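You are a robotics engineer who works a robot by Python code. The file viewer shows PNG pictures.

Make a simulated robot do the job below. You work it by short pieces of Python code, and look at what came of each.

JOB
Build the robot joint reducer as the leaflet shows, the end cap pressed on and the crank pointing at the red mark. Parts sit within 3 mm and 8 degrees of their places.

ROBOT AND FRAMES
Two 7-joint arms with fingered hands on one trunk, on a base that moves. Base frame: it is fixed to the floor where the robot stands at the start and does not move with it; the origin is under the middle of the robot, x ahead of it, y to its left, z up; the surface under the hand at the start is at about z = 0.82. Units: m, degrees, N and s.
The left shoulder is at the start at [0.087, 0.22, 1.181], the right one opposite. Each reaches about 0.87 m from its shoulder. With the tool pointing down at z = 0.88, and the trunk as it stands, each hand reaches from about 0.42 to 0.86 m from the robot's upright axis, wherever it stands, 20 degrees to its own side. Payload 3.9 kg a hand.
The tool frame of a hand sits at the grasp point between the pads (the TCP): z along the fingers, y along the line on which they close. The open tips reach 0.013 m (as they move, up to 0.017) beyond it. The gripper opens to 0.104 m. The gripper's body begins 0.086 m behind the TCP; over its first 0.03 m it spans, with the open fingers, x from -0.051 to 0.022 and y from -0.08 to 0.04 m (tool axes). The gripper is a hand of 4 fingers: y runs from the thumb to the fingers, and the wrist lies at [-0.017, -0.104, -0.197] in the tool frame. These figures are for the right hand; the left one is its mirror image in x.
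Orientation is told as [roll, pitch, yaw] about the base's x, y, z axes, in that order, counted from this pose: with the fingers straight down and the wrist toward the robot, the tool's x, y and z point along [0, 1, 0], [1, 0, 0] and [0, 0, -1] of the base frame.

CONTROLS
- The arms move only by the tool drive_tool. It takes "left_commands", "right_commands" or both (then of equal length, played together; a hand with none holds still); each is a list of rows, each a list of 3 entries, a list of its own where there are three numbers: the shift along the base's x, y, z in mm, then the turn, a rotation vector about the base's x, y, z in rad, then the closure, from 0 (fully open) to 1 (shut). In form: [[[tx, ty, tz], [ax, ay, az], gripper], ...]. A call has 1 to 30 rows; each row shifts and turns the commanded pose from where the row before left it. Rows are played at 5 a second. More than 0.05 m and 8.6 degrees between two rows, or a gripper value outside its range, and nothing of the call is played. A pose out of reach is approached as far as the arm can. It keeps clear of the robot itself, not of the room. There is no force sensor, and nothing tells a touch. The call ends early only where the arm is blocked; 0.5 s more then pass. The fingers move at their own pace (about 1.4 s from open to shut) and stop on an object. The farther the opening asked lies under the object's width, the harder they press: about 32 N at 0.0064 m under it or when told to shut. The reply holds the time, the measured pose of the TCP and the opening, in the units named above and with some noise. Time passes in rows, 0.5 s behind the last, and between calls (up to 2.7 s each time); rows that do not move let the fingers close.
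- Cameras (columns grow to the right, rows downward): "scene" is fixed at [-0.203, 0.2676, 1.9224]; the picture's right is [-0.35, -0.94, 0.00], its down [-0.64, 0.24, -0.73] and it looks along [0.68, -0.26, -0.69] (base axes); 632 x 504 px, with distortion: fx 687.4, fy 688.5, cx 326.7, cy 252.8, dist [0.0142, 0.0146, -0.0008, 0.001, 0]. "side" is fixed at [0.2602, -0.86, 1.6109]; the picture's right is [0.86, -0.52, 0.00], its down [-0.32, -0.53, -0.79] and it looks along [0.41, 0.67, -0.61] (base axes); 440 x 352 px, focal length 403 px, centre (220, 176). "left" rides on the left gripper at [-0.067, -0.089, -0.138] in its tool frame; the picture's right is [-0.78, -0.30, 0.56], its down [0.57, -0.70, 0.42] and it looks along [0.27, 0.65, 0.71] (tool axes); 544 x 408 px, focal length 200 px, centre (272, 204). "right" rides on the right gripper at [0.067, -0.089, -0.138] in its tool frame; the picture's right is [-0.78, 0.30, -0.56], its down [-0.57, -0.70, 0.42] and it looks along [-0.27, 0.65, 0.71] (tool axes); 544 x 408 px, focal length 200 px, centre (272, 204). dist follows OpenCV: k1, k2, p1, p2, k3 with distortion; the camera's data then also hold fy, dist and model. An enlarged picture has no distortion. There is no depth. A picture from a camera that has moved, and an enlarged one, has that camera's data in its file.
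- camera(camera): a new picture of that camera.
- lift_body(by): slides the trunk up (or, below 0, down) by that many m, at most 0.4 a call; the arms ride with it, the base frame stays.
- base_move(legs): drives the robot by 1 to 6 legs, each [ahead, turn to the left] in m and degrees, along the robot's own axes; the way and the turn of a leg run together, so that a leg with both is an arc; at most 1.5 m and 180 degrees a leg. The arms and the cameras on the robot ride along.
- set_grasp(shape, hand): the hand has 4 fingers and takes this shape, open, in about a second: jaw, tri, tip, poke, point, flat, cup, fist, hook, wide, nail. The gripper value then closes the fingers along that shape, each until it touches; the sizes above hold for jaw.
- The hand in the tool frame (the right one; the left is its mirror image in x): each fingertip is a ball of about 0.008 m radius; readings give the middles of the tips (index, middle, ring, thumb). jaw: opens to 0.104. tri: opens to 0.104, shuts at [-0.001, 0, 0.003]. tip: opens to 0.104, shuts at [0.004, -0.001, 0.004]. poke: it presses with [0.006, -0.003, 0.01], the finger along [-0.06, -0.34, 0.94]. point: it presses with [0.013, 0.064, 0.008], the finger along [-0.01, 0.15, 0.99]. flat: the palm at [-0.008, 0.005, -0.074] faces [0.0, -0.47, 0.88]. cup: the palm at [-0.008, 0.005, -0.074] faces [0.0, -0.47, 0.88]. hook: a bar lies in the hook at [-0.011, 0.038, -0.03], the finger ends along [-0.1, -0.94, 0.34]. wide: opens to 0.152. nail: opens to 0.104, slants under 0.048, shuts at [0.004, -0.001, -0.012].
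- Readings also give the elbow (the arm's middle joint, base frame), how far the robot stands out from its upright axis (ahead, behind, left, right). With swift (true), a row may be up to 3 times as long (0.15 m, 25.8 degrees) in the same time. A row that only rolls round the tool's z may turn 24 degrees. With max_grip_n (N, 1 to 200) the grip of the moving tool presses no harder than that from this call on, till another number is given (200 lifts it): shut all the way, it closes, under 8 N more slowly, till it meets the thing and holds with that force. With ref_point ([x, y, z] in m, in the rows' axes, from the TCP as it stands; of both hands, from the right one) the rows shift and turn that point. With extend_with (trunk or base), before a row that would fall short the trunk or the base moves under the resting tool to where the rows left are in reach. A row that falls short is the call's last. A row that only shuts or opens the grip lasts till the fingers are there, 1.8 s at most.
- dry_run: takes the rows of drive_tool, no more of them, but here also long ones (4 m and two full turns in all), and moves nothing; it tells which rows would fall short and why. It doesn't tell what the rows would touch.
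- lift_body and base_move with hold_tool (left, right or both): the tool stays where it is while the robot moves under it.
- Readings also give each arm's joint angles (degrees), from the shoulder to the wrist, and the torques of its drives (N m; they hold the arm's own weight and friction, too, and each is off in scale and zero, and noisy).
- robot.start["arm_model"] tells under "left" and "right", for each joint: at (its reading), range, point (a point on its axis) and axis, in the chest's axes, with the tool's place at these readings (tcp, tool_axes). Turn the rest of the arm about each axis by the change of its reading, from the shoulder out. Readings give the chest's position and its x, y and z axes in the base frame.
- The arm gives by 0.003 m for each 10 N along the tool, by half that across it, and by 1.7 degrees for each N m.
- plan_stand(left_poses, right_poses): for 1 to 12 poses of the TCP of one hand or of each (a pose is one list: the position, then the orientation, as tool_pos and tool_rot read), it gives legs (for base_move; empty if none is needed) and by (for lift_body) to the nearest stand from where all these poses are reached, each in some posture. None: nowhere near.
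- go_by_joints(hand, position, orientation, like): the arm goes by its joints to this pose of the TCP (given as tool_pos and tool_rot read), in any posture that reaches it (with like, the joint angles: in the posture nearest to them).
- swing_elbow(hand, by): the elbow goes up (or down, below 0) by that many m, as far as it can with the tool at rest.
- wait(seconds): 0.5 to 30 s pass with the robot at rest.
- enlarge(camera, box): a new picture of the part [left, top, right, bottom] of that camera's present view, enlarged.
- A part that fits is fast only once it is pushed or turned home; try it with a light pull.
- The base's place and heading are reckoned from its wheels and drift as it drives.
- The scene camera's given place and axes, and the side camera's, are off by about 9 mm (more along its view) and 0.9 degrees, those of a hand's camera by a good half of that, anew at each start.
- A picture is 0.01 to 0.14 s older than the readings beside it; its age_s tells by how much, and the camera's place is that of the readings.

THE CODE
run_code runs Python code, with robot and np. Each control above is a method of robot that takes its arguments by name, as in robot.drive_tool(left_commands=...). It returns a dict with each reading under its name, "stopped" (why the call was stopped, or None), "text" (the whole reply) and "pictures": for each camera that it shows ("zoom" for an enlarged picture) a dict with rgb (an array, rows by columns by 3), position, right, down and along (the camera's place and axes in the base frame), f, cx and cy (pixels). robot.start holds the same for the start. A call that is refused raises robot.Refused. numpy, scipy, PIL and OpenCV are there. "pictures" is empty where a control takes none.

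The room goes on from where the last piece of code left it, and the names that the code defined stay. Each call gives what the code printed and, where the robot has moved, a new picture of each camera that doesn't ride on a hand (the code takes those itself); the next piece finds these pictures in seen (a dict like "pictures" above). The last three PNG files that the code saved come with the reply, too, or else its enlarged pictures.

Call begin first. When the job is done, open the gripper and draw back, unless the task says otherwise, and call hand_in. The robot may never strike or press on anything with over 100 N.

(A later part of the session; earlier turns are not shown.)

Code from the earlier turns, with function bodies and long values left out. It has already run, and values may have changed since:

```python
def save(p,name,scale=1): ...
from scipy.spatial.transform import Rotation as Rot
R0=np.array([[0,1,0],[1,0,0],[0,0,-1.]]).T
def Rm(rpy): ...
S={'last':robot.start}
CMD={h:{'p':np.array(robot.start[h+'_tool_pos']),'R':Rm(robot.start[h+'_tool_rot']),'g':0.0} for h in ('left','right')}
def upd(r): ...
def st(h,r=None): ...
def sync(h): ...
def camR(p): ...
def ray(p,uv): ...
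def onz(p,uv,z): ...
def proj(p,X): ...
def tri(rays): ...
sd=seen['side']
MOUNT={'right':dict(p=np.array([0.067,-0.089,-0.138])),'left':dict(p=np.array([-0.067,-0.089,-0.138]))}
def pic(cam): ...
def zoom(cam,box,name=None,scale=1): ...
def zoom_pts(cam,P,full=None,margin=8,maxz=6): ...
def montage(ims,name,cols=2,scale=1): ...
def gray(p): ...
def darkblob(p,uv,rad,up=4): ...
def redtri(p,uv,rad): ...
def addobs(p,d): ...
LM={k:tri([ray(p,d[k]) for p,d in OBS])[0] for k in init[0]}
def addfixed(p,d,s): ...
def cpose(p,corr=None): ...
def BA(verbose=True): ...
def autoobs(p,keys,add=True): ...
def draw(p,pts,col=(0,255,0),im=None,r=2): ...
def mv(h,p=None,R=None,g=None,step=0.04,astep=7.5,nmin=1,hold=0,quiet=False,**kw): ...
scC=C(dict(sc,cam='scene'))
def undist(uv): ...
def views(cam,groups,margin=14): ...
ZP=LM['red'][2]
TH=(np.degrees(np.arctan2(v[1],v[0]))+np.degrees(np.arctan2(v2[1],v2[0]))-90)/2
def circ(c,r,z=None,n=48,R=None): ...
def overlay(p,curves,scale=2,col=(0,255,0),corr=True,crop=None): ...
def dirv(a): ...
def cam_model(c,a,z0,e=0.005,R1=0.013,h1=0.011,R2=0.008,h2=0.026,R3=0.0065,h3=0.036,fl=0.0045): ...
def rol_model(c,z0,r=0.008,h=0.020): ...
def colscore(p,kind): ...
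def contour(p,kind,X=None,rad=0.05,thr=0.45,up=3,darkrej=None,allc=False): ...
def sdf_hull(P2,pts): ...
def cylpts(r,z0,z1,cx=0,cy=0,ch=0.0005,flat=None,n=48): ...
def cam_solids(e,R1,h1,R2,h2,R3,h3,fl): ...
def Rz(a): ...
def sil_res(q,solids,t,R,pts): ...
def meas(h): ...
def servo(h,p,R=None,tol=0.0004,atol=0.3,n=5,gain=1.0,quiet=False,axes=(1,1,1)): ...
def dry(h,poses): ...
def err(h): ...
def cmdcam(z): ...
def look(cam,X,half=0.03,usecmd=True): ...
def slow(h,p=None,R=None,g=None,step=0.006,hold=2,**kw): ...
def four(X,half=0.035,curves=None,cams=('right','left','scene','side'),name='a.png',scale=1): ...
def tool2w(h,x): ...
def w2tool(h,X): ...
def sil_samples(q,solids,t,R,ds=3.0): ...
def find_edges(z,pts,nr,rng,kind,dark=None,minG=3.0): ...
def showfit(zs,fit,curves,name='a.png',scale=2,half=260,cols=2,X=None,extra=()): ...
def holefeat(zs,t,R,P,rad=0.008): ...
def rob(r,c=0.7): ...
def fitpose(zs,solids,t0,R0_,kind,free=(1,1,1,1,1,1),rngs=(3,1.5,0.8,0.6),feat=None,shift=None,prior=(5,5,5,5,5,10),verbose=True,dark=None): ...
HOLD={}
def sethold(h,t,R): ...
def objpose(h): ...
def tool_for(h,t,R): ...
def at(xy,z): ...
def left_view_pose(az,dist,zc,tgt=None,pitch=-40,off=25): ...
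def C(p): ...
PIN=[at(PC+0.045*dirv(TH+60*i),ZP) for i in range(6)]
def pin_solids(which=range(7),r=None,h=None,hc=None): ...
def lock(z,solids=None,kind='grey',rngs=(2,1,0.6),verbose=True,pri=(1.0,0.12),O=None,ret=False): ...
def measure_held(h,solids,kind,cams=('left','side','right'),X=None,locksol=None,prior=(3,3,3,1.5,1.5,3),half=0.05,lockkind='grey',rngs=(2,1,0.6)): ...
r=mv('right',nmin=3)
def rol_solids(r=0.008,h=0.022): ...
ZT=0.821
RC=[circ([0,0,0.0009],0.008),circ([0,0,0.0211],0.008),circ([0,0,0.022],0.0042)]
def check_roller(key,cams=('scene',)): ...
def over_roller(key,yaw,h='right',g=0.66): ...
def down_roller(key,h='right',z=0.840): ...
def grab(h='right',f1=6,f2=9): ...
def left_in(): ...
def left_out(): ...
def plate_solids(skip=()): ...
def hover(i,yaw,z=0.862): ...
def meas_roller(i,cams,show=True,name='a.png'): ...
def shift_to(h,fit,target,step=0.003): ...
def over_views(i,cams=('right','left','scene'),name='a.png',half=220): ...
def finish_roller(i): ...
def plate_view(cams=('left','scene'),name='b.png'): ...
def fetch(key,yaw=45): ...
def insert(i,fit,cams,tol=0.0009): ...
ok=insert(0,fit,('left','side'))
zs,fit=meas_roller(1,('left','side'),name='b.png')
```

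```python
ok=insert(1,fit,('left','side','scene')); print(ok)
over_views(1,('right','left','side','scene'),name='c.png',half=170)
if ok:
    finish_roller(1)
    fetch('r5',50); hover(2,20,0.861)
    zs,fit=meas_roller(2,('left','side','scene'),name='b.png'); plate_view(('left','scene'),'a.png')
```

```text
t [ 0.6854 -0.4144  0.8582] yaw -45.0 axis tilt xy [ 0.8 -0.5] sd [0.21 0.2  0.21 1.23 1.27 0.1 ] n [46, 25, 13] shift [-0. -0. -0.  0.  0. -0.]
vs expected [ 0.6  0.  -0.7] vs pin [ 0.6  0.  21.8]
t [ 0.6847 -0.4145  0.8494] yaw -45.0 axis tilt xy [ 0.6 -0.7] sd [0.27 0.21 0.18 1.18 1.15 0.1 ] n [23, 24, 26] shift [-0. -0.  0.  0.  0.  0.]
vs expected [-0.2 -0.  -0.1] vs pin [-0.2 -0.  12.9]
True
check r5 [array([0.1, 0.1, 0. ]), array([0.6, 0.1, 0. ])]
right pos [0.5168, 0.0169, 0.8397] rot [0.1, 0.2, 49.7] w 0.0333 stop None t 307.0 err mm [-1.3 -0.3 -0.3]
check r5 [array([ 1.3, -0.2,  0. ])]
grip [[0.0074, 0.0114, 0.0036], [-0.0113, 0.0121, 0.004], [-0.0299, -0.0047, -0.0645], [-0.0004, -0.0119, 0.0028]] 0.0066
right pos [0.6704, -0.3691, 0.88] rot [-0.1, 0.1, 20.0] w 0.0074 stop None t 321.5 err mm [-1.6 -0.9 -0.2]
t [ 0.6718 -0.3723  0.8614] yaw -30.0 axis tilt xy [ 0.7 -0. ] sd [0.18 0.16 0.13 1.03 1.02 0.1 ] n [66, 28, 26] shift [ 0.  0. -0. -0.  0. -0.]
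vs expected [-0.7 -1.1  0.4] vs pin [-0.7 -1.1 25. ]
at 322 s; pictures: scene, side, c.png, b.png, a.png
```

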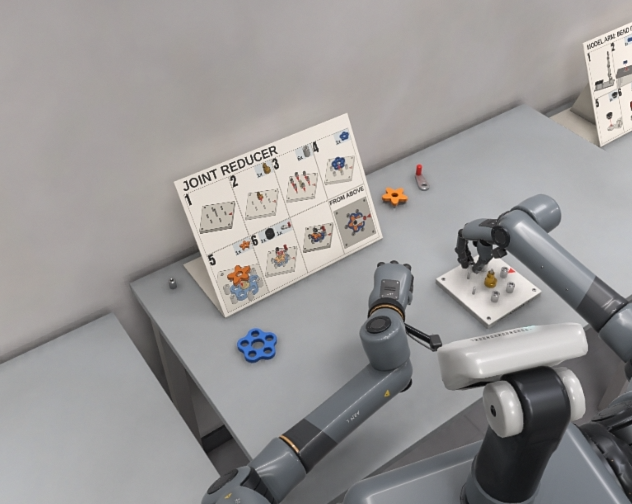

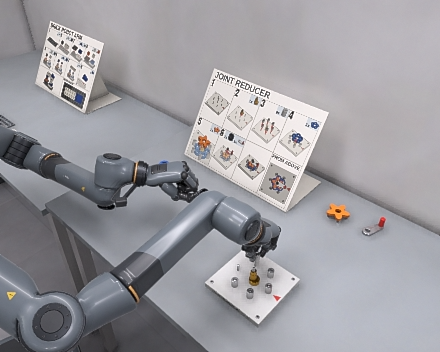

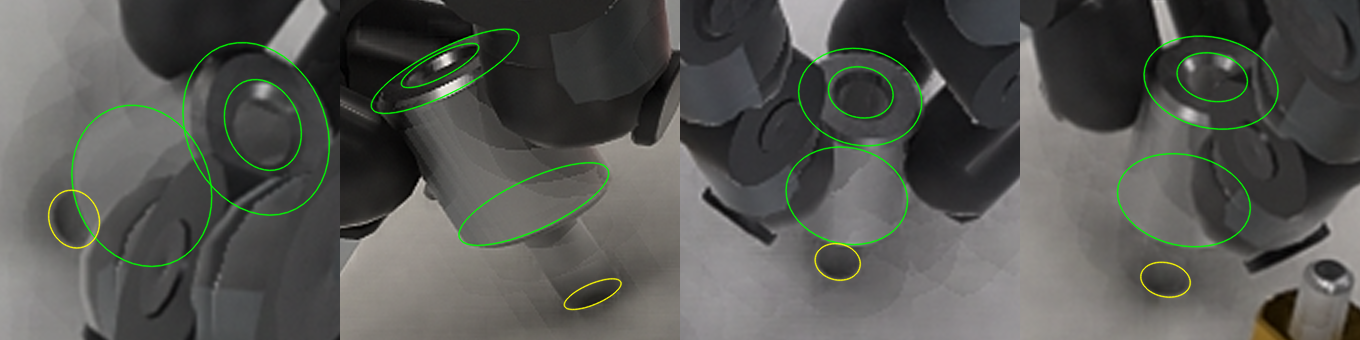

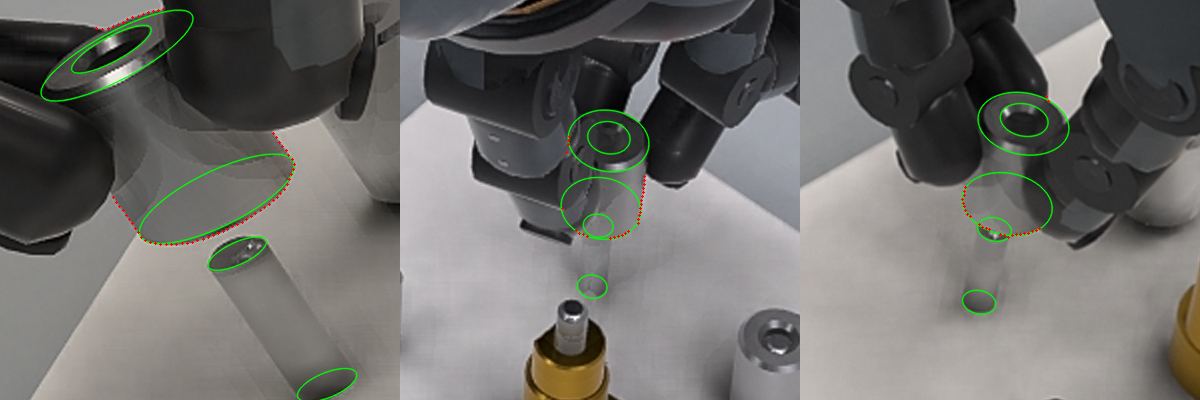

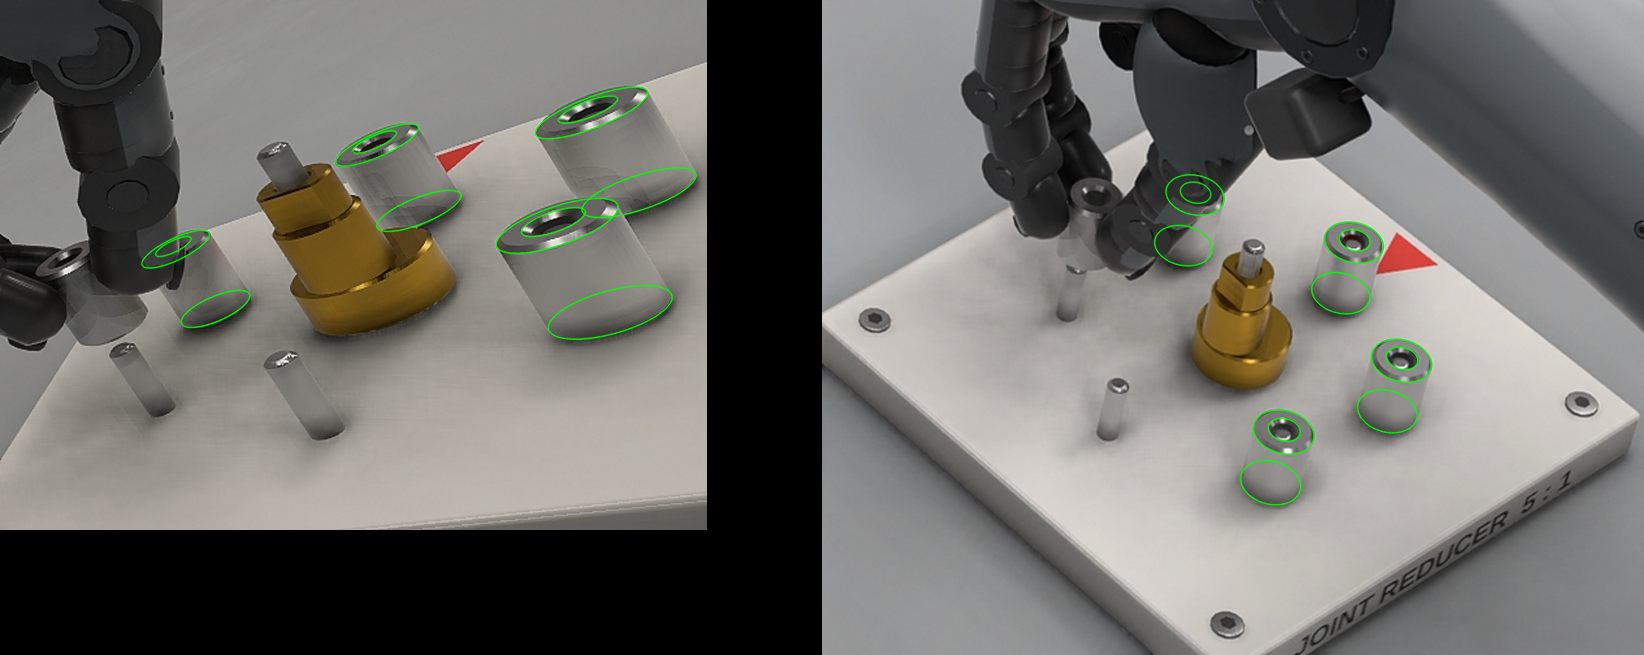

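```python
ok=insert(2,fit,('left','side','scene')); print(ok)
if ok:
    finish_roller(2); mv('right',[0.58,-0.50,1.0],Rm([0,0,10]),step=0.03); plate_view(('left','scene'),'a.png')
    left_out()
z=look('scene',[0.88,0.238,0.83],0.03); print(darkblob(z,proj(C(z),[0.872,0.238,0.8416]),25)); save(z,'b.png')
for pit in (0,-15,-25):
    print(pit,robot.plan_stand(left_poses=[[0.875,0.238,0.84,0,pit,0],[0.875,0.238,0.92,0,pit,0]])['text'])
print(robot.plan_stand(right_poses=[[0.981,-0.335,0.84,0,0,0],[1.0,-0.427,0.84,0,0,0],[1.0,-0.427,0.92,0,0,0]])['text'])
print(S['last']['text'][-700:])
```

```text
t [ 0.672  -0.3708  0.8583] yaw -30.0 axis tilt xy [0.6 0.1] sd [0.19 0.18 0.15 1.07 1.06 0.1 ] n [58, 26, 22] shift [ 0.  0. -0. -0.  0. -0.]
vs expected [-0.4  0.4 -0.6] vs pin [-0.4  0.4 21.9]
t [ 0.6726 -0.3711  0.8498] yaw -30.0 axis tilt xy [ 0.8 -0.8] sd [0.21 0.18 0.15 1.15 1.15 0.1 ] n [58, 30, 20] shift [ 0. -0.  0. -0. -0.  0.]
vs expected [0.2 0.1 0.4] vs pin [ 0.2  0.1 13.4]
True
right pos [0.5774, -0.5021, 1.0014] rot [-0.1, -0.1, 9.9] w 0.0233 stop None t 332.5 err mm [-2.6 -2.1  1.4]
[311.40989097 235.85451713]
0 legs: [[0.0, -33.7], [0.2704, 0.0], [0.0, 33.7]]
by: -0.1
-15 legs: [[0.0, -33.7], [0.2704, 0.0], [0.0, 33.7]]
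by: 0.0
-25 legs: [[0.0, -33.7], [0.2704, 0.0], [0.0, 33.7]]
by: 0.0
legs: [[0.0, -31.0], [0.4373, 0.0], [0.0, 31.0]]
by: 0.0
87, -0.5002, 1.0006]
right_tool_rot: [-0.1, 0.0, 9.8]
right_gripper_width: 0.0233
right_shape: tri
right_fingertips: [[0.0086, 0.02, 0.0036], [-0.0107, 0.02, 0.0049], [-0.0305, -0.0066, -0.054], [0.0001, -0.0207, 0.0028]]
right_joint angles: [13.3, 74.5, 2.5, 96.0, 76.6, -69.7, -0.5]
right_joint torques: [9.87, 14.4, 8.3, 2.26, -0.68, 0.71, 0.19]
right_elbow: [0.1389, -0.4984, 1.1059]
left joints allow a turn about the tool's z of: [10.0, -20.0]
trunk travel left (down, up): [-0.625, 0.315]
robot x, y, heading: [0.0008, 0.0003, -0.1]
stands out: [0.639, 0.235, 0.583, 0.575]
chest position: [-0.0004, -0.001, 1.1725]
chest axes: [[1.0, 0.0, -0.0001], [0.0, 1.0, 0.0001], [0.0001, -0.0001, 1.0]]
at 336 s; pictures: scene, side, a.png, b.png
```

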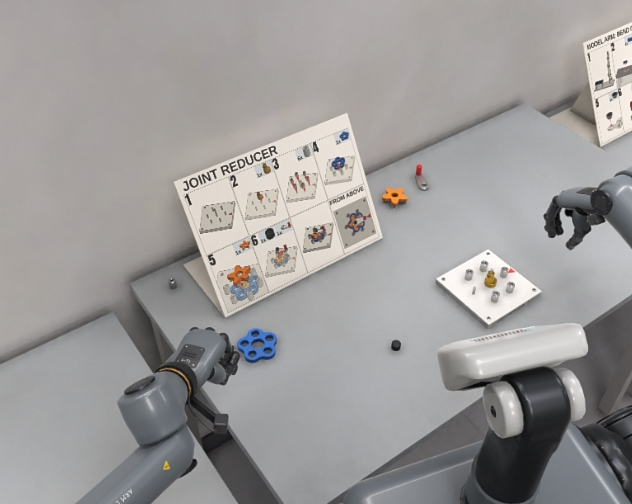

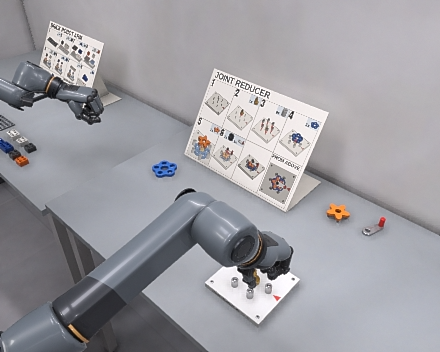

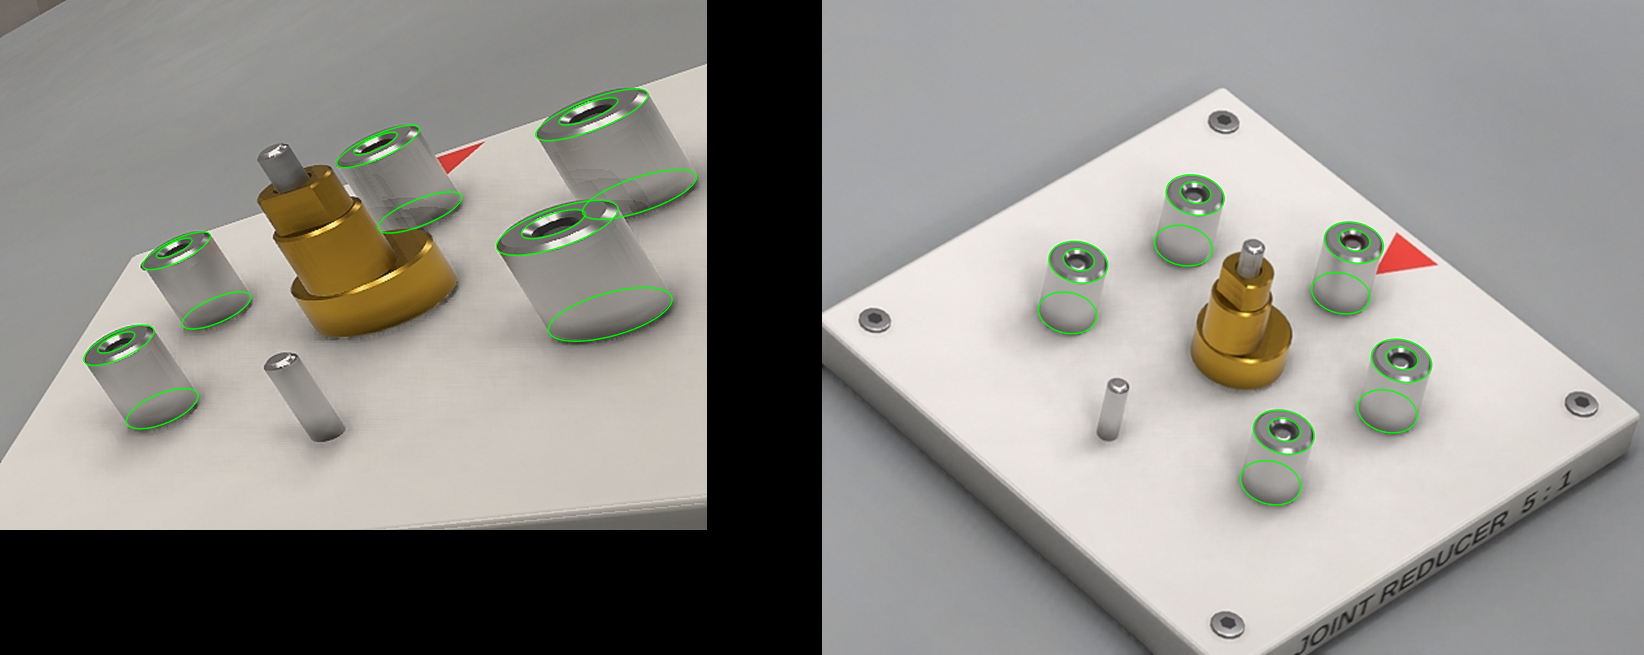

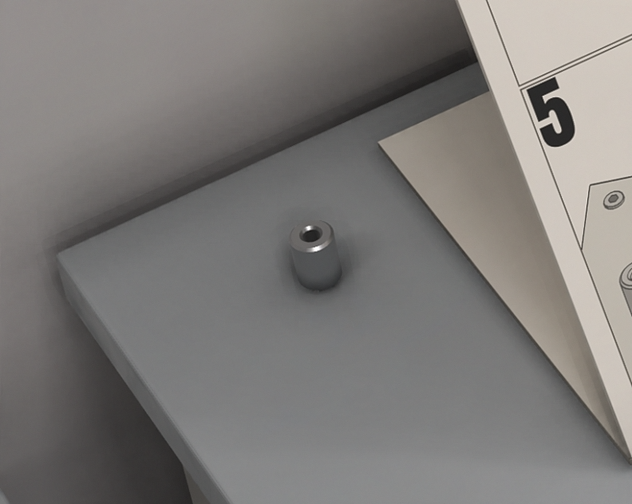

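```python
LM['r6']=onz(C(z),(311.4,235.85),0.8416); print(LM['r6'])
dry('right',[([0.40,-0.55,1.02],Rm([0,35,75]))])
dry('left',[([0.55,0.42,1.0],Rm([0,-20,10]))])
mv('left',[0.55,0.42,1.0],Rm([0,-20,10]),hold=2); f1=pic('left'); save(f1,'b.png',2)
```

```text
[0.87649522 0.23781385 0.8416    ]
2 every row is in reach
right fingertips at the last pose, as now bent (base frame): [[0.394, -0.535, 1.005], [0.413, -0.54, 1.005], [0.434, -0.534, 1.068], [0.394, -0.569, 1.029]]
2 every row is in reach
left fingertips at the last pose, as now bent (base frame): [[0.528, 0.408, 1.049], [0.523, 0.426, 1.048], [0.514, 0.444, 1.053], [0.562, 0.4, 1.022]]
left pos [0.5484, 0.4193, 0.9994] rot [0.1, -19.8, 9.8] w 0.0002 stop None t 337.9 err mm [-1.6 -0.7 -0.6]
at 338 s; pictures: scene, side, b.png
```

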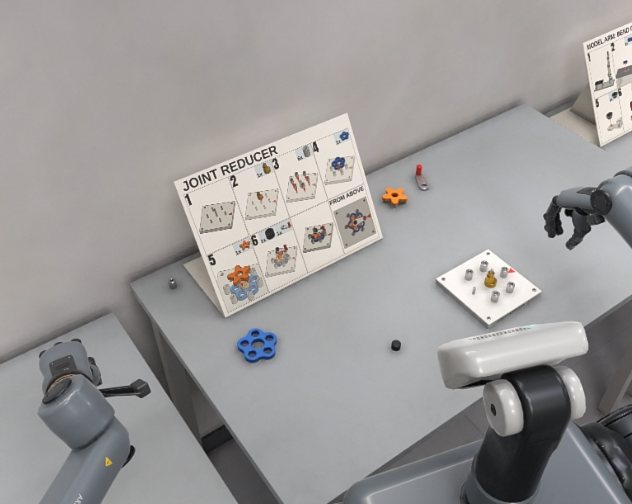

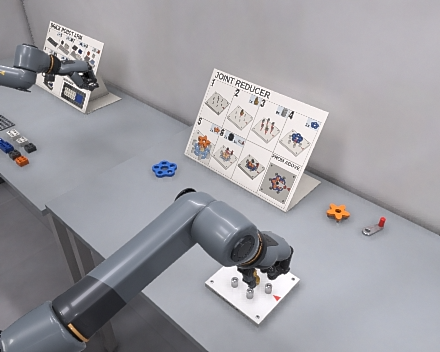

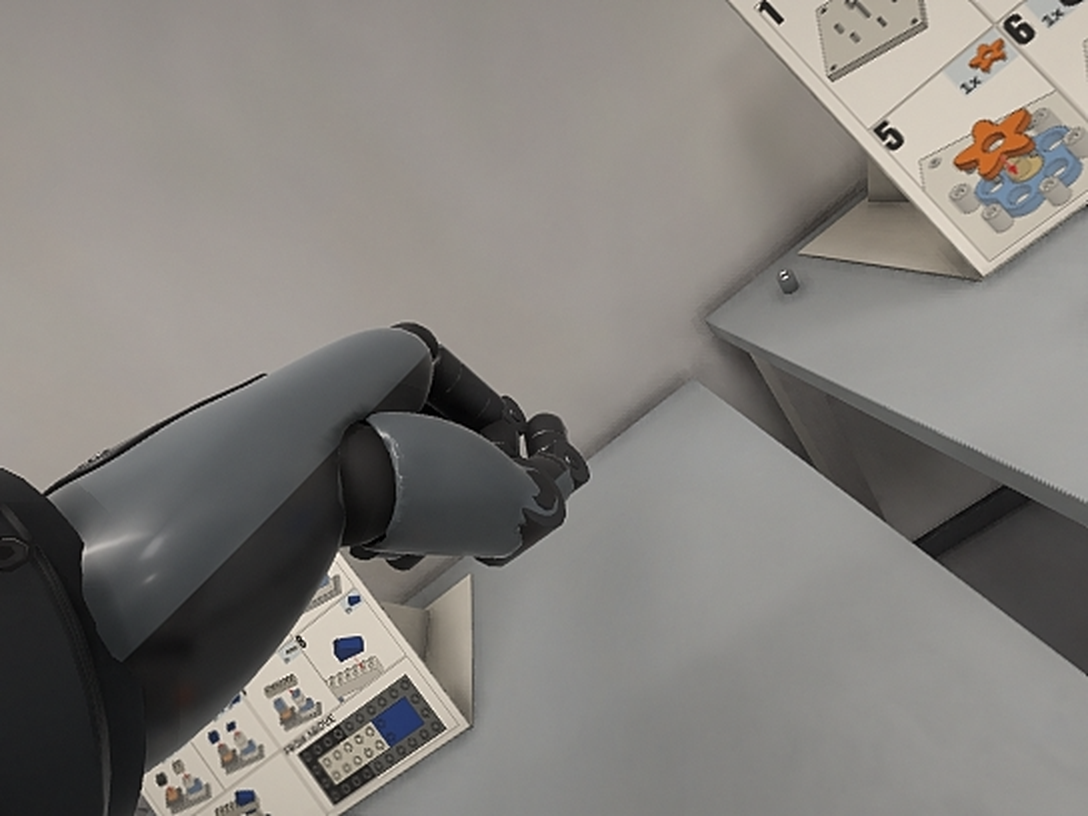

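```python
TA=TH+90; U=dirv(TA); Vv=dirv(TA+90)
def uv_(P): return np.round([P@U,P@Vv,P[2]],3)
q=C(f1)
for n,px,zz in [('skirt bottom',(940,557),0),('skirt bottom',(1028,500),0),('tab corner',(706,320),ZT),('leaf back',(800,253),ZT),('leaf front',(982,279),ZT),('r6',(785,275),0.8416)]:
    print(n,uv_(onz(q,np.array(px)/2,zz)))
X,e=tri([ray(scC,undist((173,180))),ray(C(dict(sd,cam='side')),(214.5,69))]);print('top',uv_(X),e)
X,e=tri([ray(scC,undist((347,113))),ray(C(dict(sd,cam='side')),(330,112))]);print('top R',uv_(X),e)
for px in [(272,503),(420,440),(600,317)]: print('front edge',uv_(onz(scC,undist(px),ZT)))
for px in [(45,209),(150,300)]: print('front edge side',uv_(onz(C(dict(sd,cam='side')),px,ZT)))
mv('right',[0.45,-0.55,1.04],Rm([0,0,70]),astep=7)
mv('right',[0.40,-0.52,1.02],Rm([0,45,90]),astep=7,hold=2)
f2=pic('right'); save(f2,'b.png',2)
```

```text
skirt bottom [ 0.975 -0.094  0.   ]
skirt bottom [ 0.98  -0.293  0.   ]
tab corner [0.969 0.058 0.821]
leaf back [ 0.953 -0.065  0.821]
leaf front [ 0.765 -0.064  0.821]
r6 [ 0.906 -0.014  0.842]
top [ 0.913 -0.063  1.087] [0.0034699963956203346, 0.0034699963956206347]
top R [ 0.911 -0.483  1.087] [0.0013072260032241296, 0.0013072260032238833]
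front edge [0.369 0.074 0.821]
front edge [ 0.313 -0.204  0.821]
front edge [ 0.312 -0.7    0.821]
front edge side [0.304 0.037 0.821]
front edge side [ 0.312 -0.42   0.821]
right pos [0.4492, -0.5508, 1.0396] rot [-0.1, 0.1, 70.1] w 0.0233 stop None t 340.1 err mm [-0.8 -0.8 -0.4]
right pos [0.3995, -0.5212, 1.0202] rot [-0.5, 45.2, 89.5] w 0.0233 stop None t 342.1 err mm [-0.5 -1.2  0.2]
at 342 s; pictures: scene, side, b.png
```

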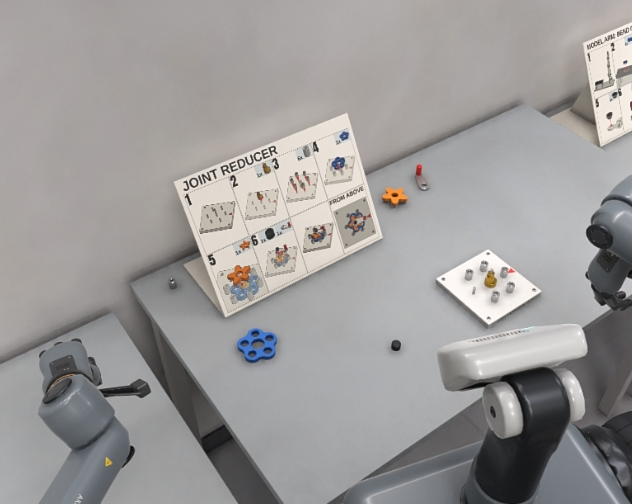

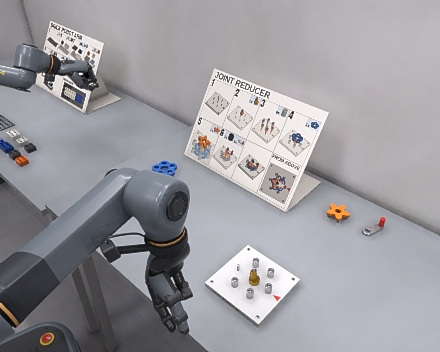

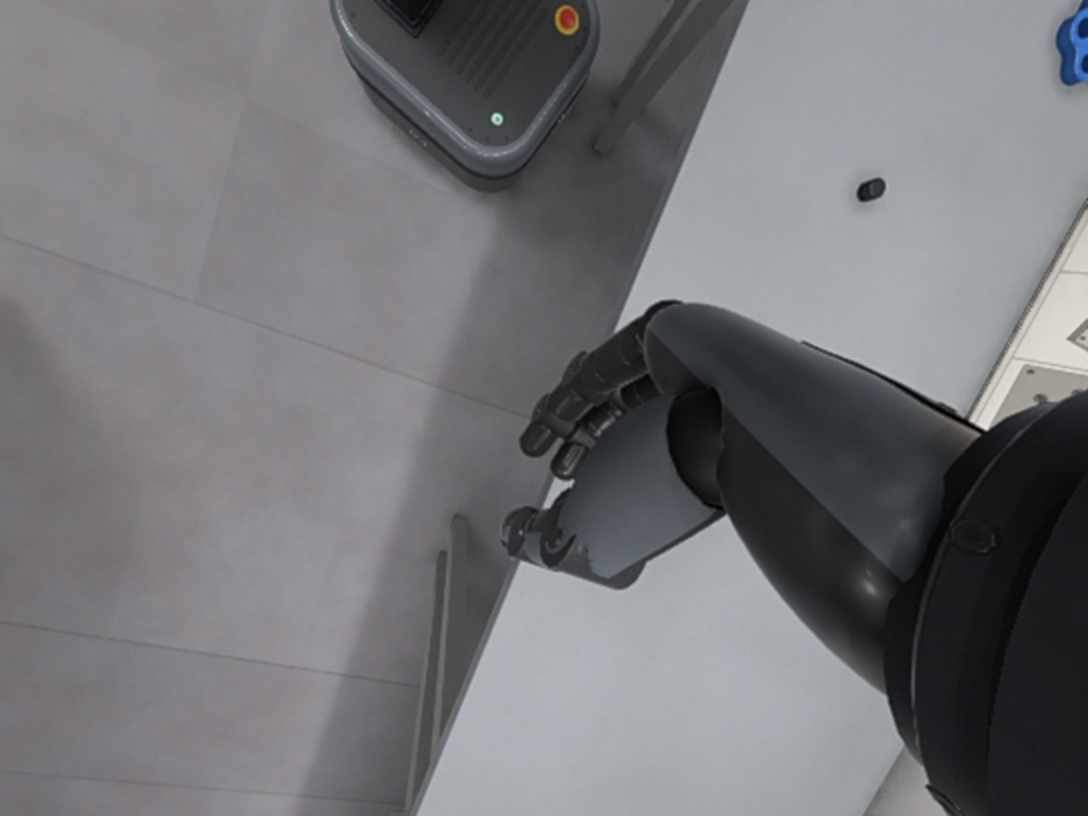

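```python
q=C(f2)
for n,px,zz in [('leg1',(600,150),0),('leg2',(614,103),0),('legR',(460,517),0),('base corner floor',(490,191),0.03),('base FR top',(500,160),0.25),('base front top',(590,70),0.25),('base side',(350,40),0.25),('column FR',(417,35),0.25)]:
    P=onz(q,np.array(px)/2,zz);print(n,P.round(3),uv_(P))
dry('right',[([0.40,-0.50,1.05],Rm([35,0,90]))])
mv('right',[0.40,-0.50,1.05],Rm([35,0,90]),astep=7,hold=2)
f3=pic('right'); q=C(f3)
cur=[np.array([[x,0,0.2],[x,0,1.2]]) for x in (0,0.1,0.2)]+[(np.array([[0.3,0,0.82],[-0.1,0,0.82]]),(255,0,0))]
save({'rgb':overlay(f3,cur,2)},'b.png')
```

```text
leg1 [0.349 0.111 0.   ] [0.367 0.01  0.   ]
leg2 [0.306 0.226 0.   ] [0.357 0.132 0.   ]
legR [ 0.663 -0.991  0.   ] [ 0.363 -1.136  0.   ]
base corner floor [ 0.185 -0.178  0.03 ] [ 0.128 -0.223  0.03 ]
base FR top [ 0.194 -0.175  0.25 ] [ 0.138 -0.222  0.25 ]
base front top [0.235 0.086 0.25 ] [0.249 0.018 0.25 ]
base side [-0.138 -0.198  0.25 ] [-0.187 -0.152  0.25 ]
column FR [-0.054 -0.106  0.25 ] [-0.081 -0.087  0.25 ]
2 every row is in reach
right fingertips at the last pose, as now bent (base frame): [[0.39, -0.481, 1.051], [0.406, -0.481, 1.04], [0.455, -0.508, 1.077], [0.398, -0.522, 1.047]]
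right pos [0.4004, -0.5005, 1.0496] rot [34.8, 0.3, 89.9] w 0.0233 stop None t 344.9 err mm [ 0.4 -0.5 -0.4]
at 345 s; pictures: scene, side, b.png
```

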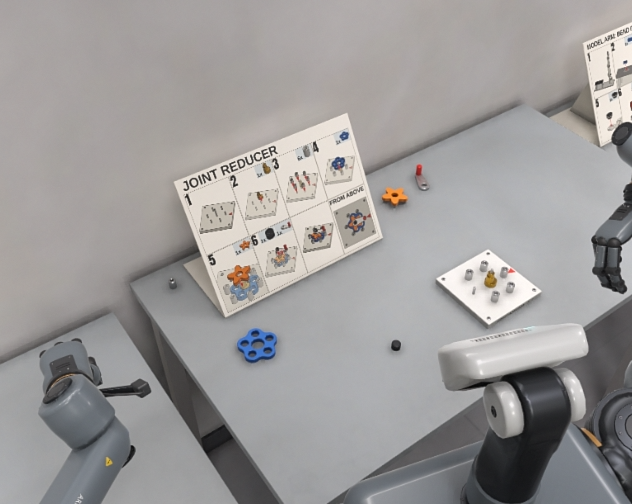

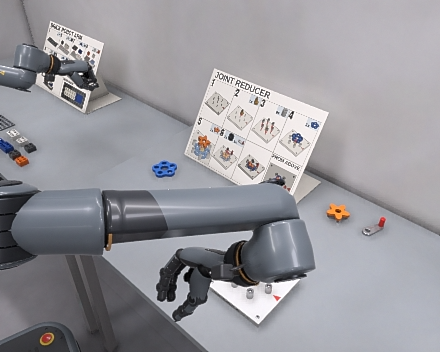

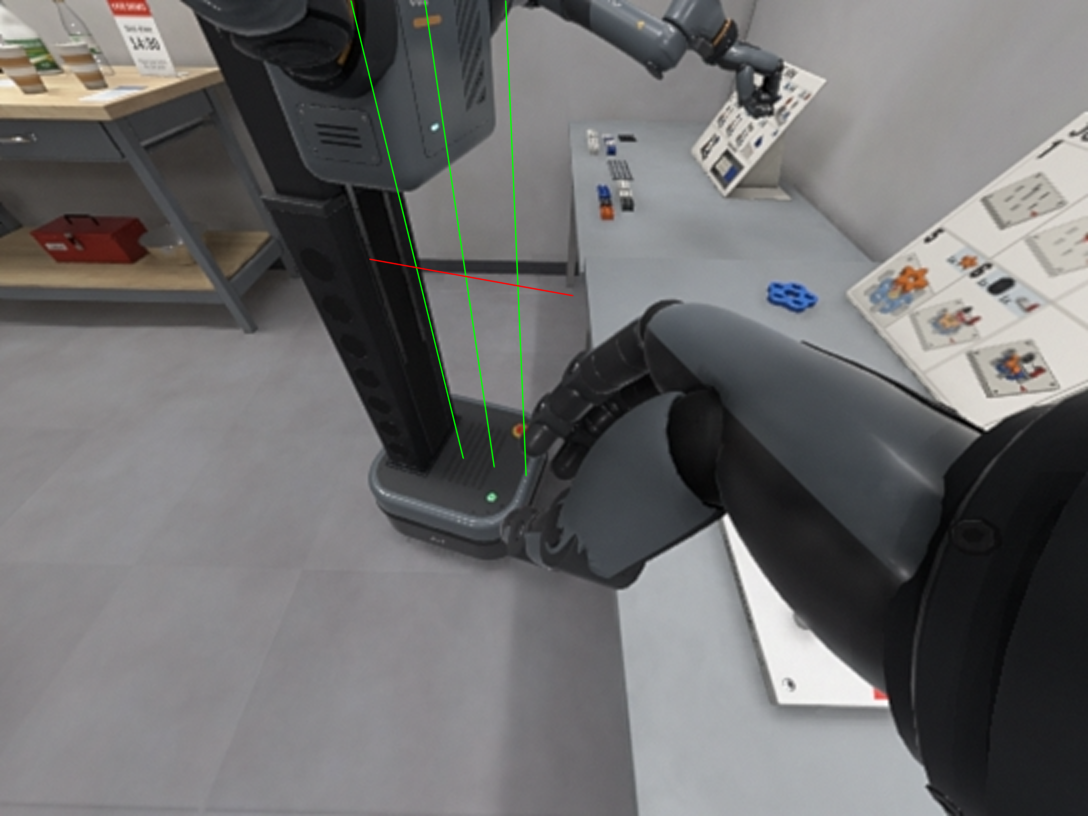

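```python
mv('right',[0.42,-0.42,1.08],Rm([0,0,40]),astep=7); mv('right',[0.42,-0.28,1.08],Rm([0,0,0]),astep=7)
mv('left',[0.42,0.28,1.08],Rm([0,0,0]),astep=7)
upd(robot.set_grasp(shape='tri',hand='left')); CMD['left']['g']=0; mv('left',g=0.66)
print(S['last']['left_elbow'],S['last']['right_elbow'],S['last']['stands out'])
REL={h:(CMD[h]['p'].copy(),CMD[h]['R'].copy()) for h in CMD}; B0=np.array(S['last']['robot x, y, heading'])
r=upd(robot.base_move(legs=[[0,-42.4],[0.363,0],[0,58.4]])); print(r['text'])
```

```text
right pos [0.4193, -0.4211, 1.0787] rot [-0.1, 0.3, 39.8] w 0.0233 stop None t 347.3 err mm [-0.7 -1.1 -1.3]
right pos [0.418, -0.3511, 1.0776] rot [-0.2, 0.4, 19.4] w 0.0233 stop None t 349.2 err mm [ -2.  -71.1  -2.4]
PROBLEM None ['right hand out of reach, approached as far as the arm can: row 4 (row 4: joint 4 at its end (1 is at the shoulder); short by 0.022 m and 6.0 degrees)']
Traceback (most recent call last):
  File "code57", line 2, in <module>
    mv('right',[0.42,-0.42,1.08],Rm([0,0,40]),astep=7); mv('right',[0.42,-0.28,1.08],Rm([0,0,0]),astep=7)
                                                        ~~^^^^^^^^^^^^^^^^^^^^^^^^^^^^^^^^^^^^^^^^^^^^^^^
  File "code12", line 18, in mv
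    raise RuntimeError('move failed')
RuntimeError: move failed
at 349 s; pictures: scene, side
```

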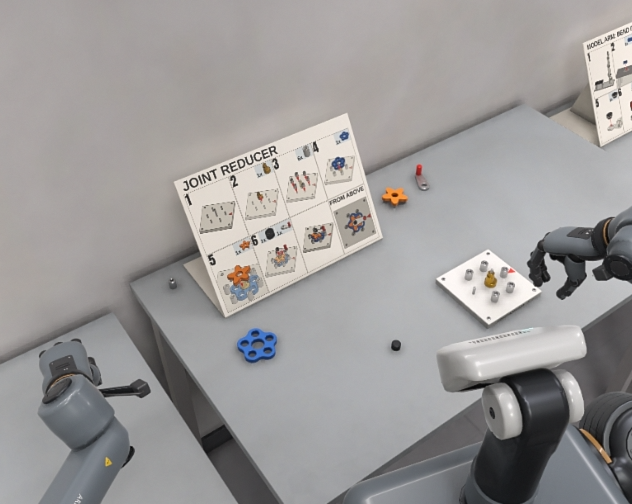

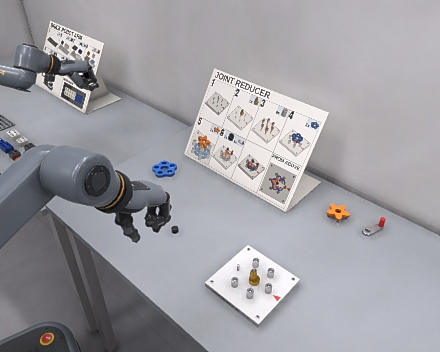

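```python
mv('right',[0.46,-0.36,1.08],Rm([0,0,0]),astep=7)
mv('left',[0.45,0.36,1.10],Rm([0,0,0]),astep=7)
upd(robot.set_grasp(shape='tri',hand='left')); CMD['left']['g']=0; mv('left',g=0.66)
print(S['last']['left_elbow'],S['last']['right_elbow'],S['last']['stands out'])
B0=np.array(S['last']['robot x, y, heading'])
r=upd(robot.base_move(legs=[[0,-42.4],[0.363,0],[0,58.4]])); print(r['text'])
```

```text
right pos [0.4607, -0.3584, 1.0803] rot [0.2, -0.3, 0.3] w 0.0233 stop None t 350.2 err mm [0.7 1.6 0.3]
left pos [0.45, 0.3599, 1.0969] rot [0.3, -0.1, 0.0] w 0.0002 stop None t 351.6 err mm [ 0.  -0.1 -3.1]
left pos [0.4502, 0.3594, 1.0973] rot [0.3, -0.1, 0.0] w 0.036 stop None t 354.4 err mm [ 0.2 -0.6 -2.7]
[0.0327, 0.5106, 1.194] [0.0279, -0.4941, 1.2304] [0.519, 0.235, 0.582, 0.568]
time: 361.4
left_tool_pos: [0.6108, 0.2158, 1.0978]
left_tool_rot: [0.2, 0.0, 15.1]
left_gripper_width: 0.0365
left_shape: tri
left_fingertips: [[-0.0091, 0.0258, 0.004], [0.0117, 0.025, 0.003], [0.0304, -0.0066, -0.0549], [0.0, -0.026, 0.003]]
left_joint angles: [-34.5, 88.8, 52.2, 136.5, 82.7, -72.7, 39.2]
left_joint torques: [6.55, 7.71, 7.45, -3.56, -1.2, 0.83, 0.1]
left_elbow: [0.1684, 0.2563, 1.1933]
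right_tool_pos: [0.8073, -0.4743, 1.0807]
right_tool_rot: [0.2, -0.3, 15.1]
right_gripper_width: 0.0233
right_shape: tri
right_fingertips: [[0.0086, 0.02, 0.0036], [-0.0115, 0.019, 0.0038], [-0.0305, -0.0066, -0.054], [0.0001, -0.0207, 0.0028]]
right_joint angles: [123.7, 128.8, -116.4, 141.6, 78.9, -62.6, 39.1]
right_joint torques: [5.13, -4.04, 7.02, -1.49, -0.98, 0.68, 0.17]
right_elbow: [0.4215, -0.7197, 1.2323]
trunk travel left (down, up): [-0.623, 0.317]
robot x, y, heading: [0.2714, -0.25, 14.9]
stands out: [0.518, 0.242, 0.581, 0.568]
chest position: [0.2706, -0.247, 1.1709]
chest axes: [[0.9661, 0.2581, 0.0], [-0.2581, 0.9661, 0.0003], [0.0001, -0.0003, 1.0]]
at 361 s; pictures: scene, side
```

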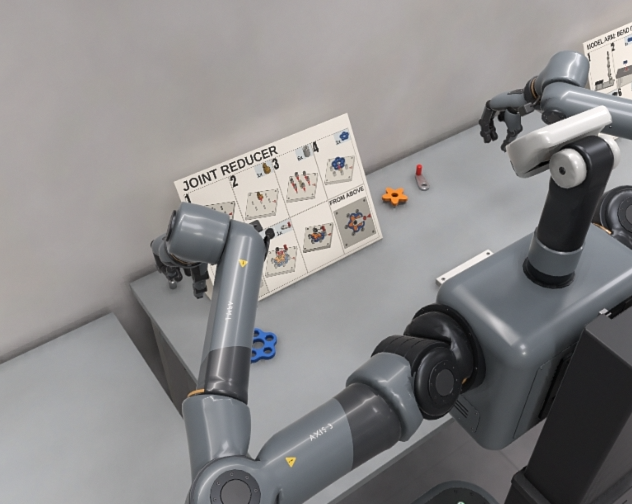

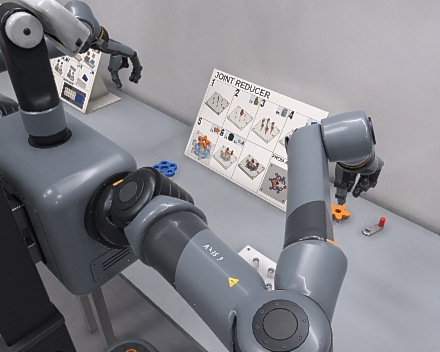

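```python
sync('left');sync('right')
def Rlean(yaw,roll,pitch): return Rz(yaw)@Rot.from_euler('xy',[roll,pitch],degrees=True).as_matrix()@R0
RL6=Rlean(2,-12,-8); print(RL6[:,2], RL6@[0.017,-0.104,-0.197], RL6@MOUNT['left']['p'])
p=at(LM['r6'],0.97)-0.10*U+0.05*Vv
dry('left',[(p,RL6),(at(LM['r6'],0.90),RL6),(at(LM['r6'],0.84),RL6)])
mv('left',p,RL6,step=0.02,hold=2)
f=pic('left'); z=look('left',LM['r6'],0.05); q=C(f)
cur=[np.array([0.765*U-0.064*Vv+[0,0,ZT],0.913*U-0.063*Vv+[0,0,1.087]]),np.array([0.765*U-0.064*Vv+[0,0,ZT],0.953*U-0.065*Vv+[0,0,ZT]])]+[c+at(LM['r6'],ZT) for c in RC]
montage([overlay(f,cur,1.5),overlay(z,cur,1.5)],'a.png')
```

```text
[ 0.14330492 -0.2030341  -0.96862834] [-0.13124493  0.05303904  0.17284568] [-0.10750659 -0.04062075  0.13507882]
3 every row is in reach
left fingertips at the last pose, as now bent (base frame): [[0.903, 0.23, 0.842], [0.901, 0.249, 0.837], [0.861, 0.279, 0.885], [0.851, 0.237, 0.834]]
left pos [0.7669, 0.2585, 0.9704] rot [-12.0, -8.0, 1.8] w 0.0365 stop None t 364.2 err mm [0.3 0.3 0.4]
at 364 s; pictures: scene, side, a.png
```

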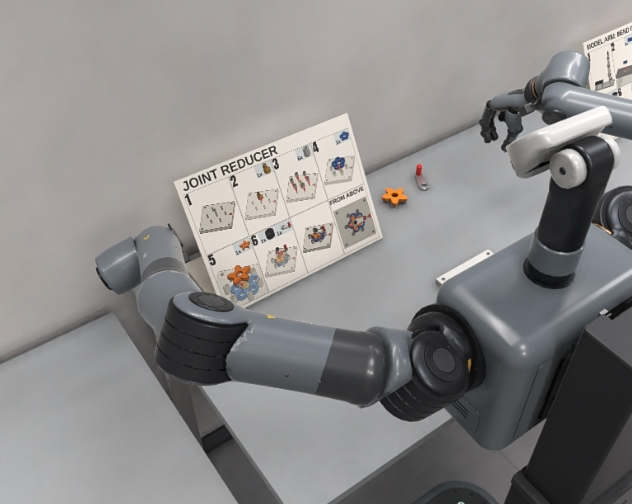

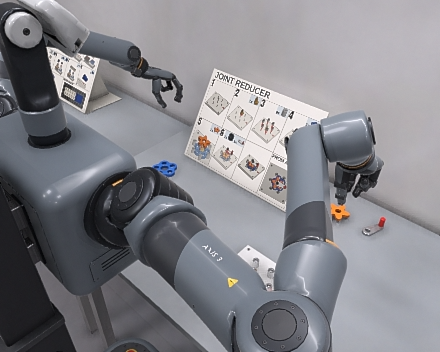

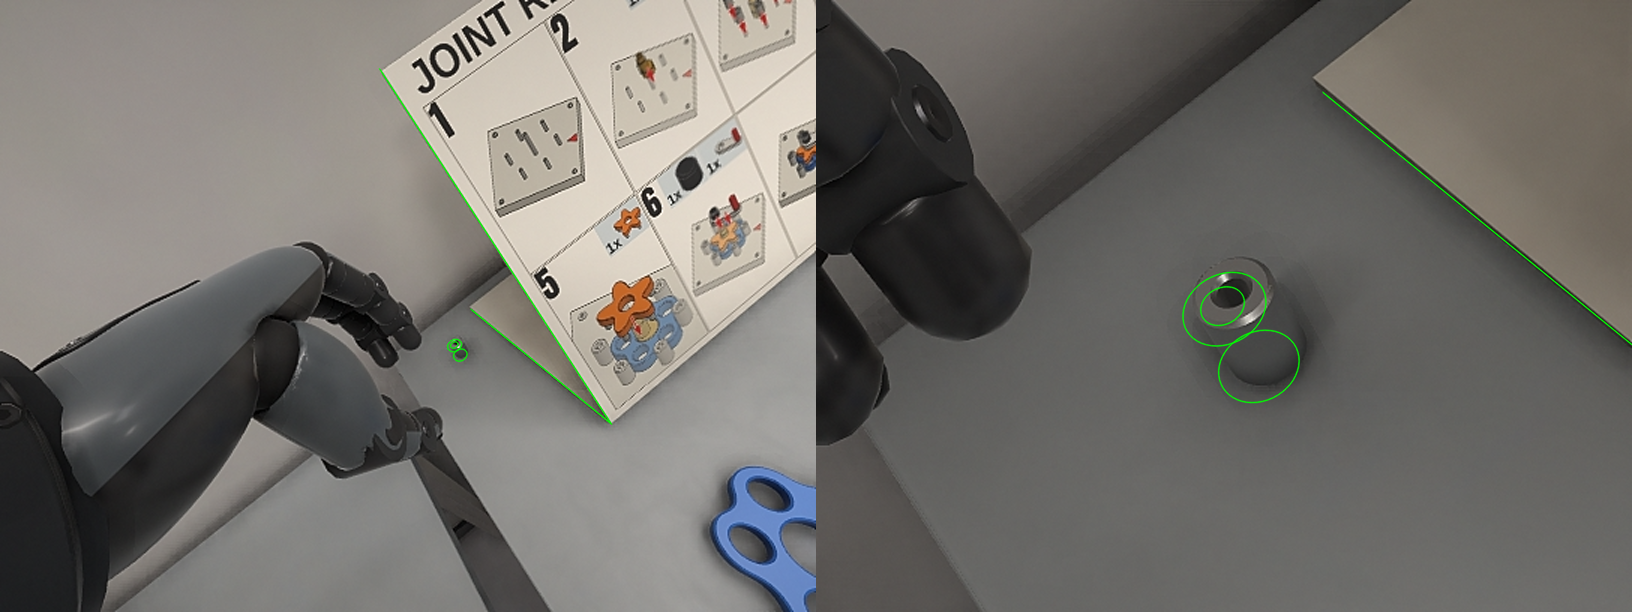

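```python
o=darkblob(z,(np.array([1232-816,291])/1.5),0.008*z['f']/0.29); LM['r6o']=onz(C(z),o,0.8416); print(LM['r6o'])
RL6=Rlean(0,-6,-5); goL=np.array([0.002,-0.001,0.004])
tgt=at(LM['r6o'],ZT+0.0150)-RL6@goL
mv('left',tgt+[0,0,0.08]-0.04*U+0.03*Vv,RL6,step=0.015)
slow('left',tgt+[0,0,0.045],RL6,step=0.008)
f=pic('left'); z=look('left',LM['r6o'],0.04); o=autoobs(z,['r6o'],add=False); P=onz(C(z),o['r6o'],0.8416); print(P,P-LM['r6o'])
zs_=look('side',tgt+[0,0,0.1],0.15); zc=look('scene',tgt+[0,0,0.1],0.15)
montage([f,draw(z,o.values()),zs_,zc],'a.png')
```

```text
[0.87928773 0.23518638 0.8416    ]
left pos [0.8084, 0.2537, 0.9388] rot [-8.1, -6.3, 0.7] w 0.0365 stop None t 365.6 err mm [-24.8   2.3  18.5]
PROBLEM None ['left hand out of reach, approached as far as the arm can: row 5 (row 5: joint 1, 2 at its end (1 is at the shoulder); short by 0.016 m and 1.0 degrees)']
Traceback (most recent call last):
  File "code60", line 5, in <module>
    mv('left',tgt+[0,0,0.08]-0.04*U+0.03*Vv,RL6,step=0.015)
    ~~^^^^^^^^^^^^^^^^^^^^^^^^^^^^^^^^^^^^^^^^^^^^^^^^^^^^^
  File "code12", line 18, in mv
    raise RuntimeError('move failed')
RuntimeError: move failed
at 366 s; pictures: scene, side
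```

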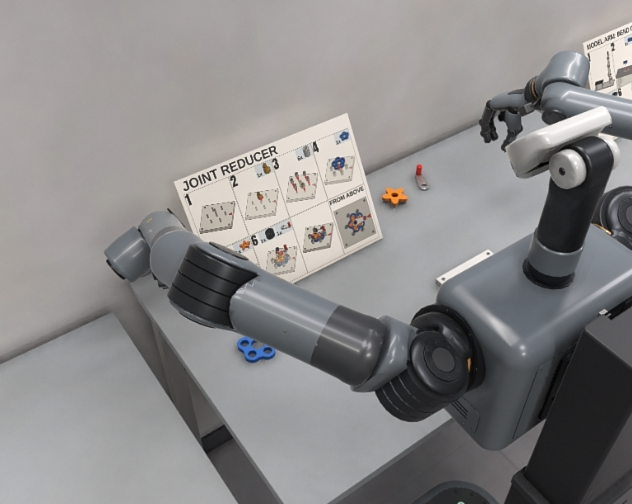

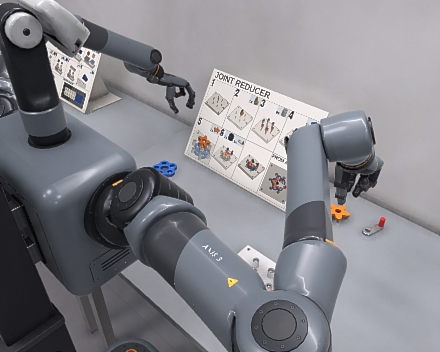

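```python
print(S['last']['left_joint angles'],S['last']['left_elbow'])
mv('left',CMD['left']['p']-0.08*U+0.02*Vv+[0,0,0.03],RL6,step=0.02)
print(S['last']['left_joint angles'],S['last']['left_elbow'])
r=upd(robot.swing_elbow(hand='left',by=-0.15)); print(st('left'),r['left_joint angles'],r['left_elbow'],[l for l in r['text'].split('\n') if 'elbow' in l], CMD['left']['p'])
dry('left',[(tgt+[0,0,0.08]-0.04*U+0.03*Vv,RL6),(tgt+[0,0,0.045],RL6),(tgt,RL6)])
```

```text
[-66.5, 146.2, 42.4, 83.1, 155.0, -17.5, -21.8] [0.4014, 0.2062, 1.3008]
left pos [0.7287, 0.2505, 0.9688] rot [-6.0, -4.9, 0.0] w 0.0365 stop None t 367.1 err mm [ 2.7 -0.3  0. ]
[-37.7, 133.5, 18.2, 108.2, 132.7, -14.4, -3.7] [0.3142, 0.2199, 1.3363]
left pos [0.7286, 0.2503, 0.9684] rot [-6.0, -4.8, 0.0] w 0.0365 stop None t 368.3 [-59.6, 120.9, 44.2, 109.4, 104.0, -22.6, 13.8] [0.2816, 0.2512, 1.2864] ['left_elbow: [0.2816, 0.2512, 1.2864]', 'right_elbow: [0.4237, -0.7169, 1.2311]'] [0.72598992 0.25077094 0.9688    ]
3 left hand would fall short: row 1, 2, 3 (row 1: joint 1, 2 at its end (1 is at the shoulder); short by 0.029 m and 0.0 degrees; another posture of the arm reaches the last pose; with extend_with the robot looks for a place from which the rows are in reach)
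left fingertips at the last pose, as now bent (base frame): [[0.907, 0.224, 0.839], [0.906, 0.244, 0.837], [0.869, 0.269, 0.89], [0.855, 0.233, 0.835]]
at 368 s; pictures: scene, side
```

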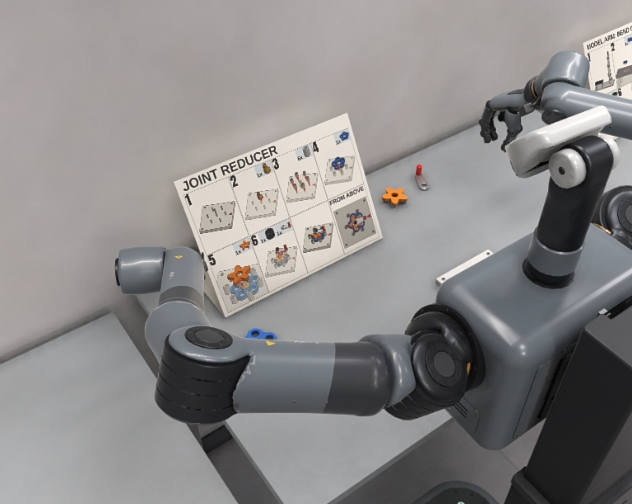

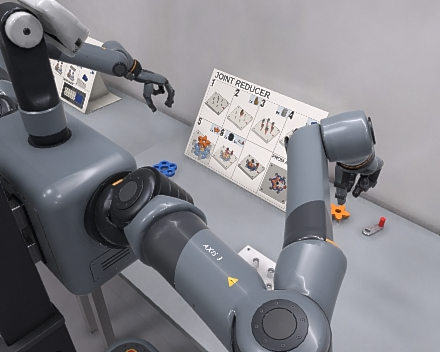

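```python
mv('left',[0.66,0.24,1.10],Rm([0,0,5]),step=0.03)
print(S['last']['left_joint angles'],S['last']['left_elbow'])
r=upd(robot.go_by_joints(hand='left',position=[0.66,0.24,1.10],orientation=[0,0,5],like=[30,70,0,115,75,-85,30])); print(st('left'),r['left_joint angles'],r['left_elbow'])
CMD['left'].update(p=np.array([0.66,0.24,1.10]),R=Rm([0,0,5]))
dry('left',[(tgt+[0,0,0.08]-0.04*U+0.03*Vv,RL6),(tgt+[0,0,0.045],RL6),(tgt,RL6)])
```

```text
left pos [0.6611, 0.2404, 1.0991] rot [0.0, -0.1, 4.8] w 0.0365 stop None t 369.8 err mm [ 1.1  0.4 -0.9]
[-37.5, 101.2, 50.2, 122.5, 93.5, -60.1, 24.2] [0.2052, 0.2558, 1.2432]
left pos [0.6598, 0.2398, 1.098] rot [-0.2, -0.1, 5.0] w 0.0365 stop None t 371.8 [7.6, 74.3, 19.2, 125.3, 76.6, -86.5, 22.8] [0.2569, 0.2671, 1.1084]
3 every row is in reach
left fingertips at the last pose, as now bent (base frame): [[0.906, 0.224, 0.84], [0.905, 0.244, 0.837], [0.869, 0.269, 0.89], [0.854, 0.233, 0.835]]
at 372 s; pictures: scene, side
```

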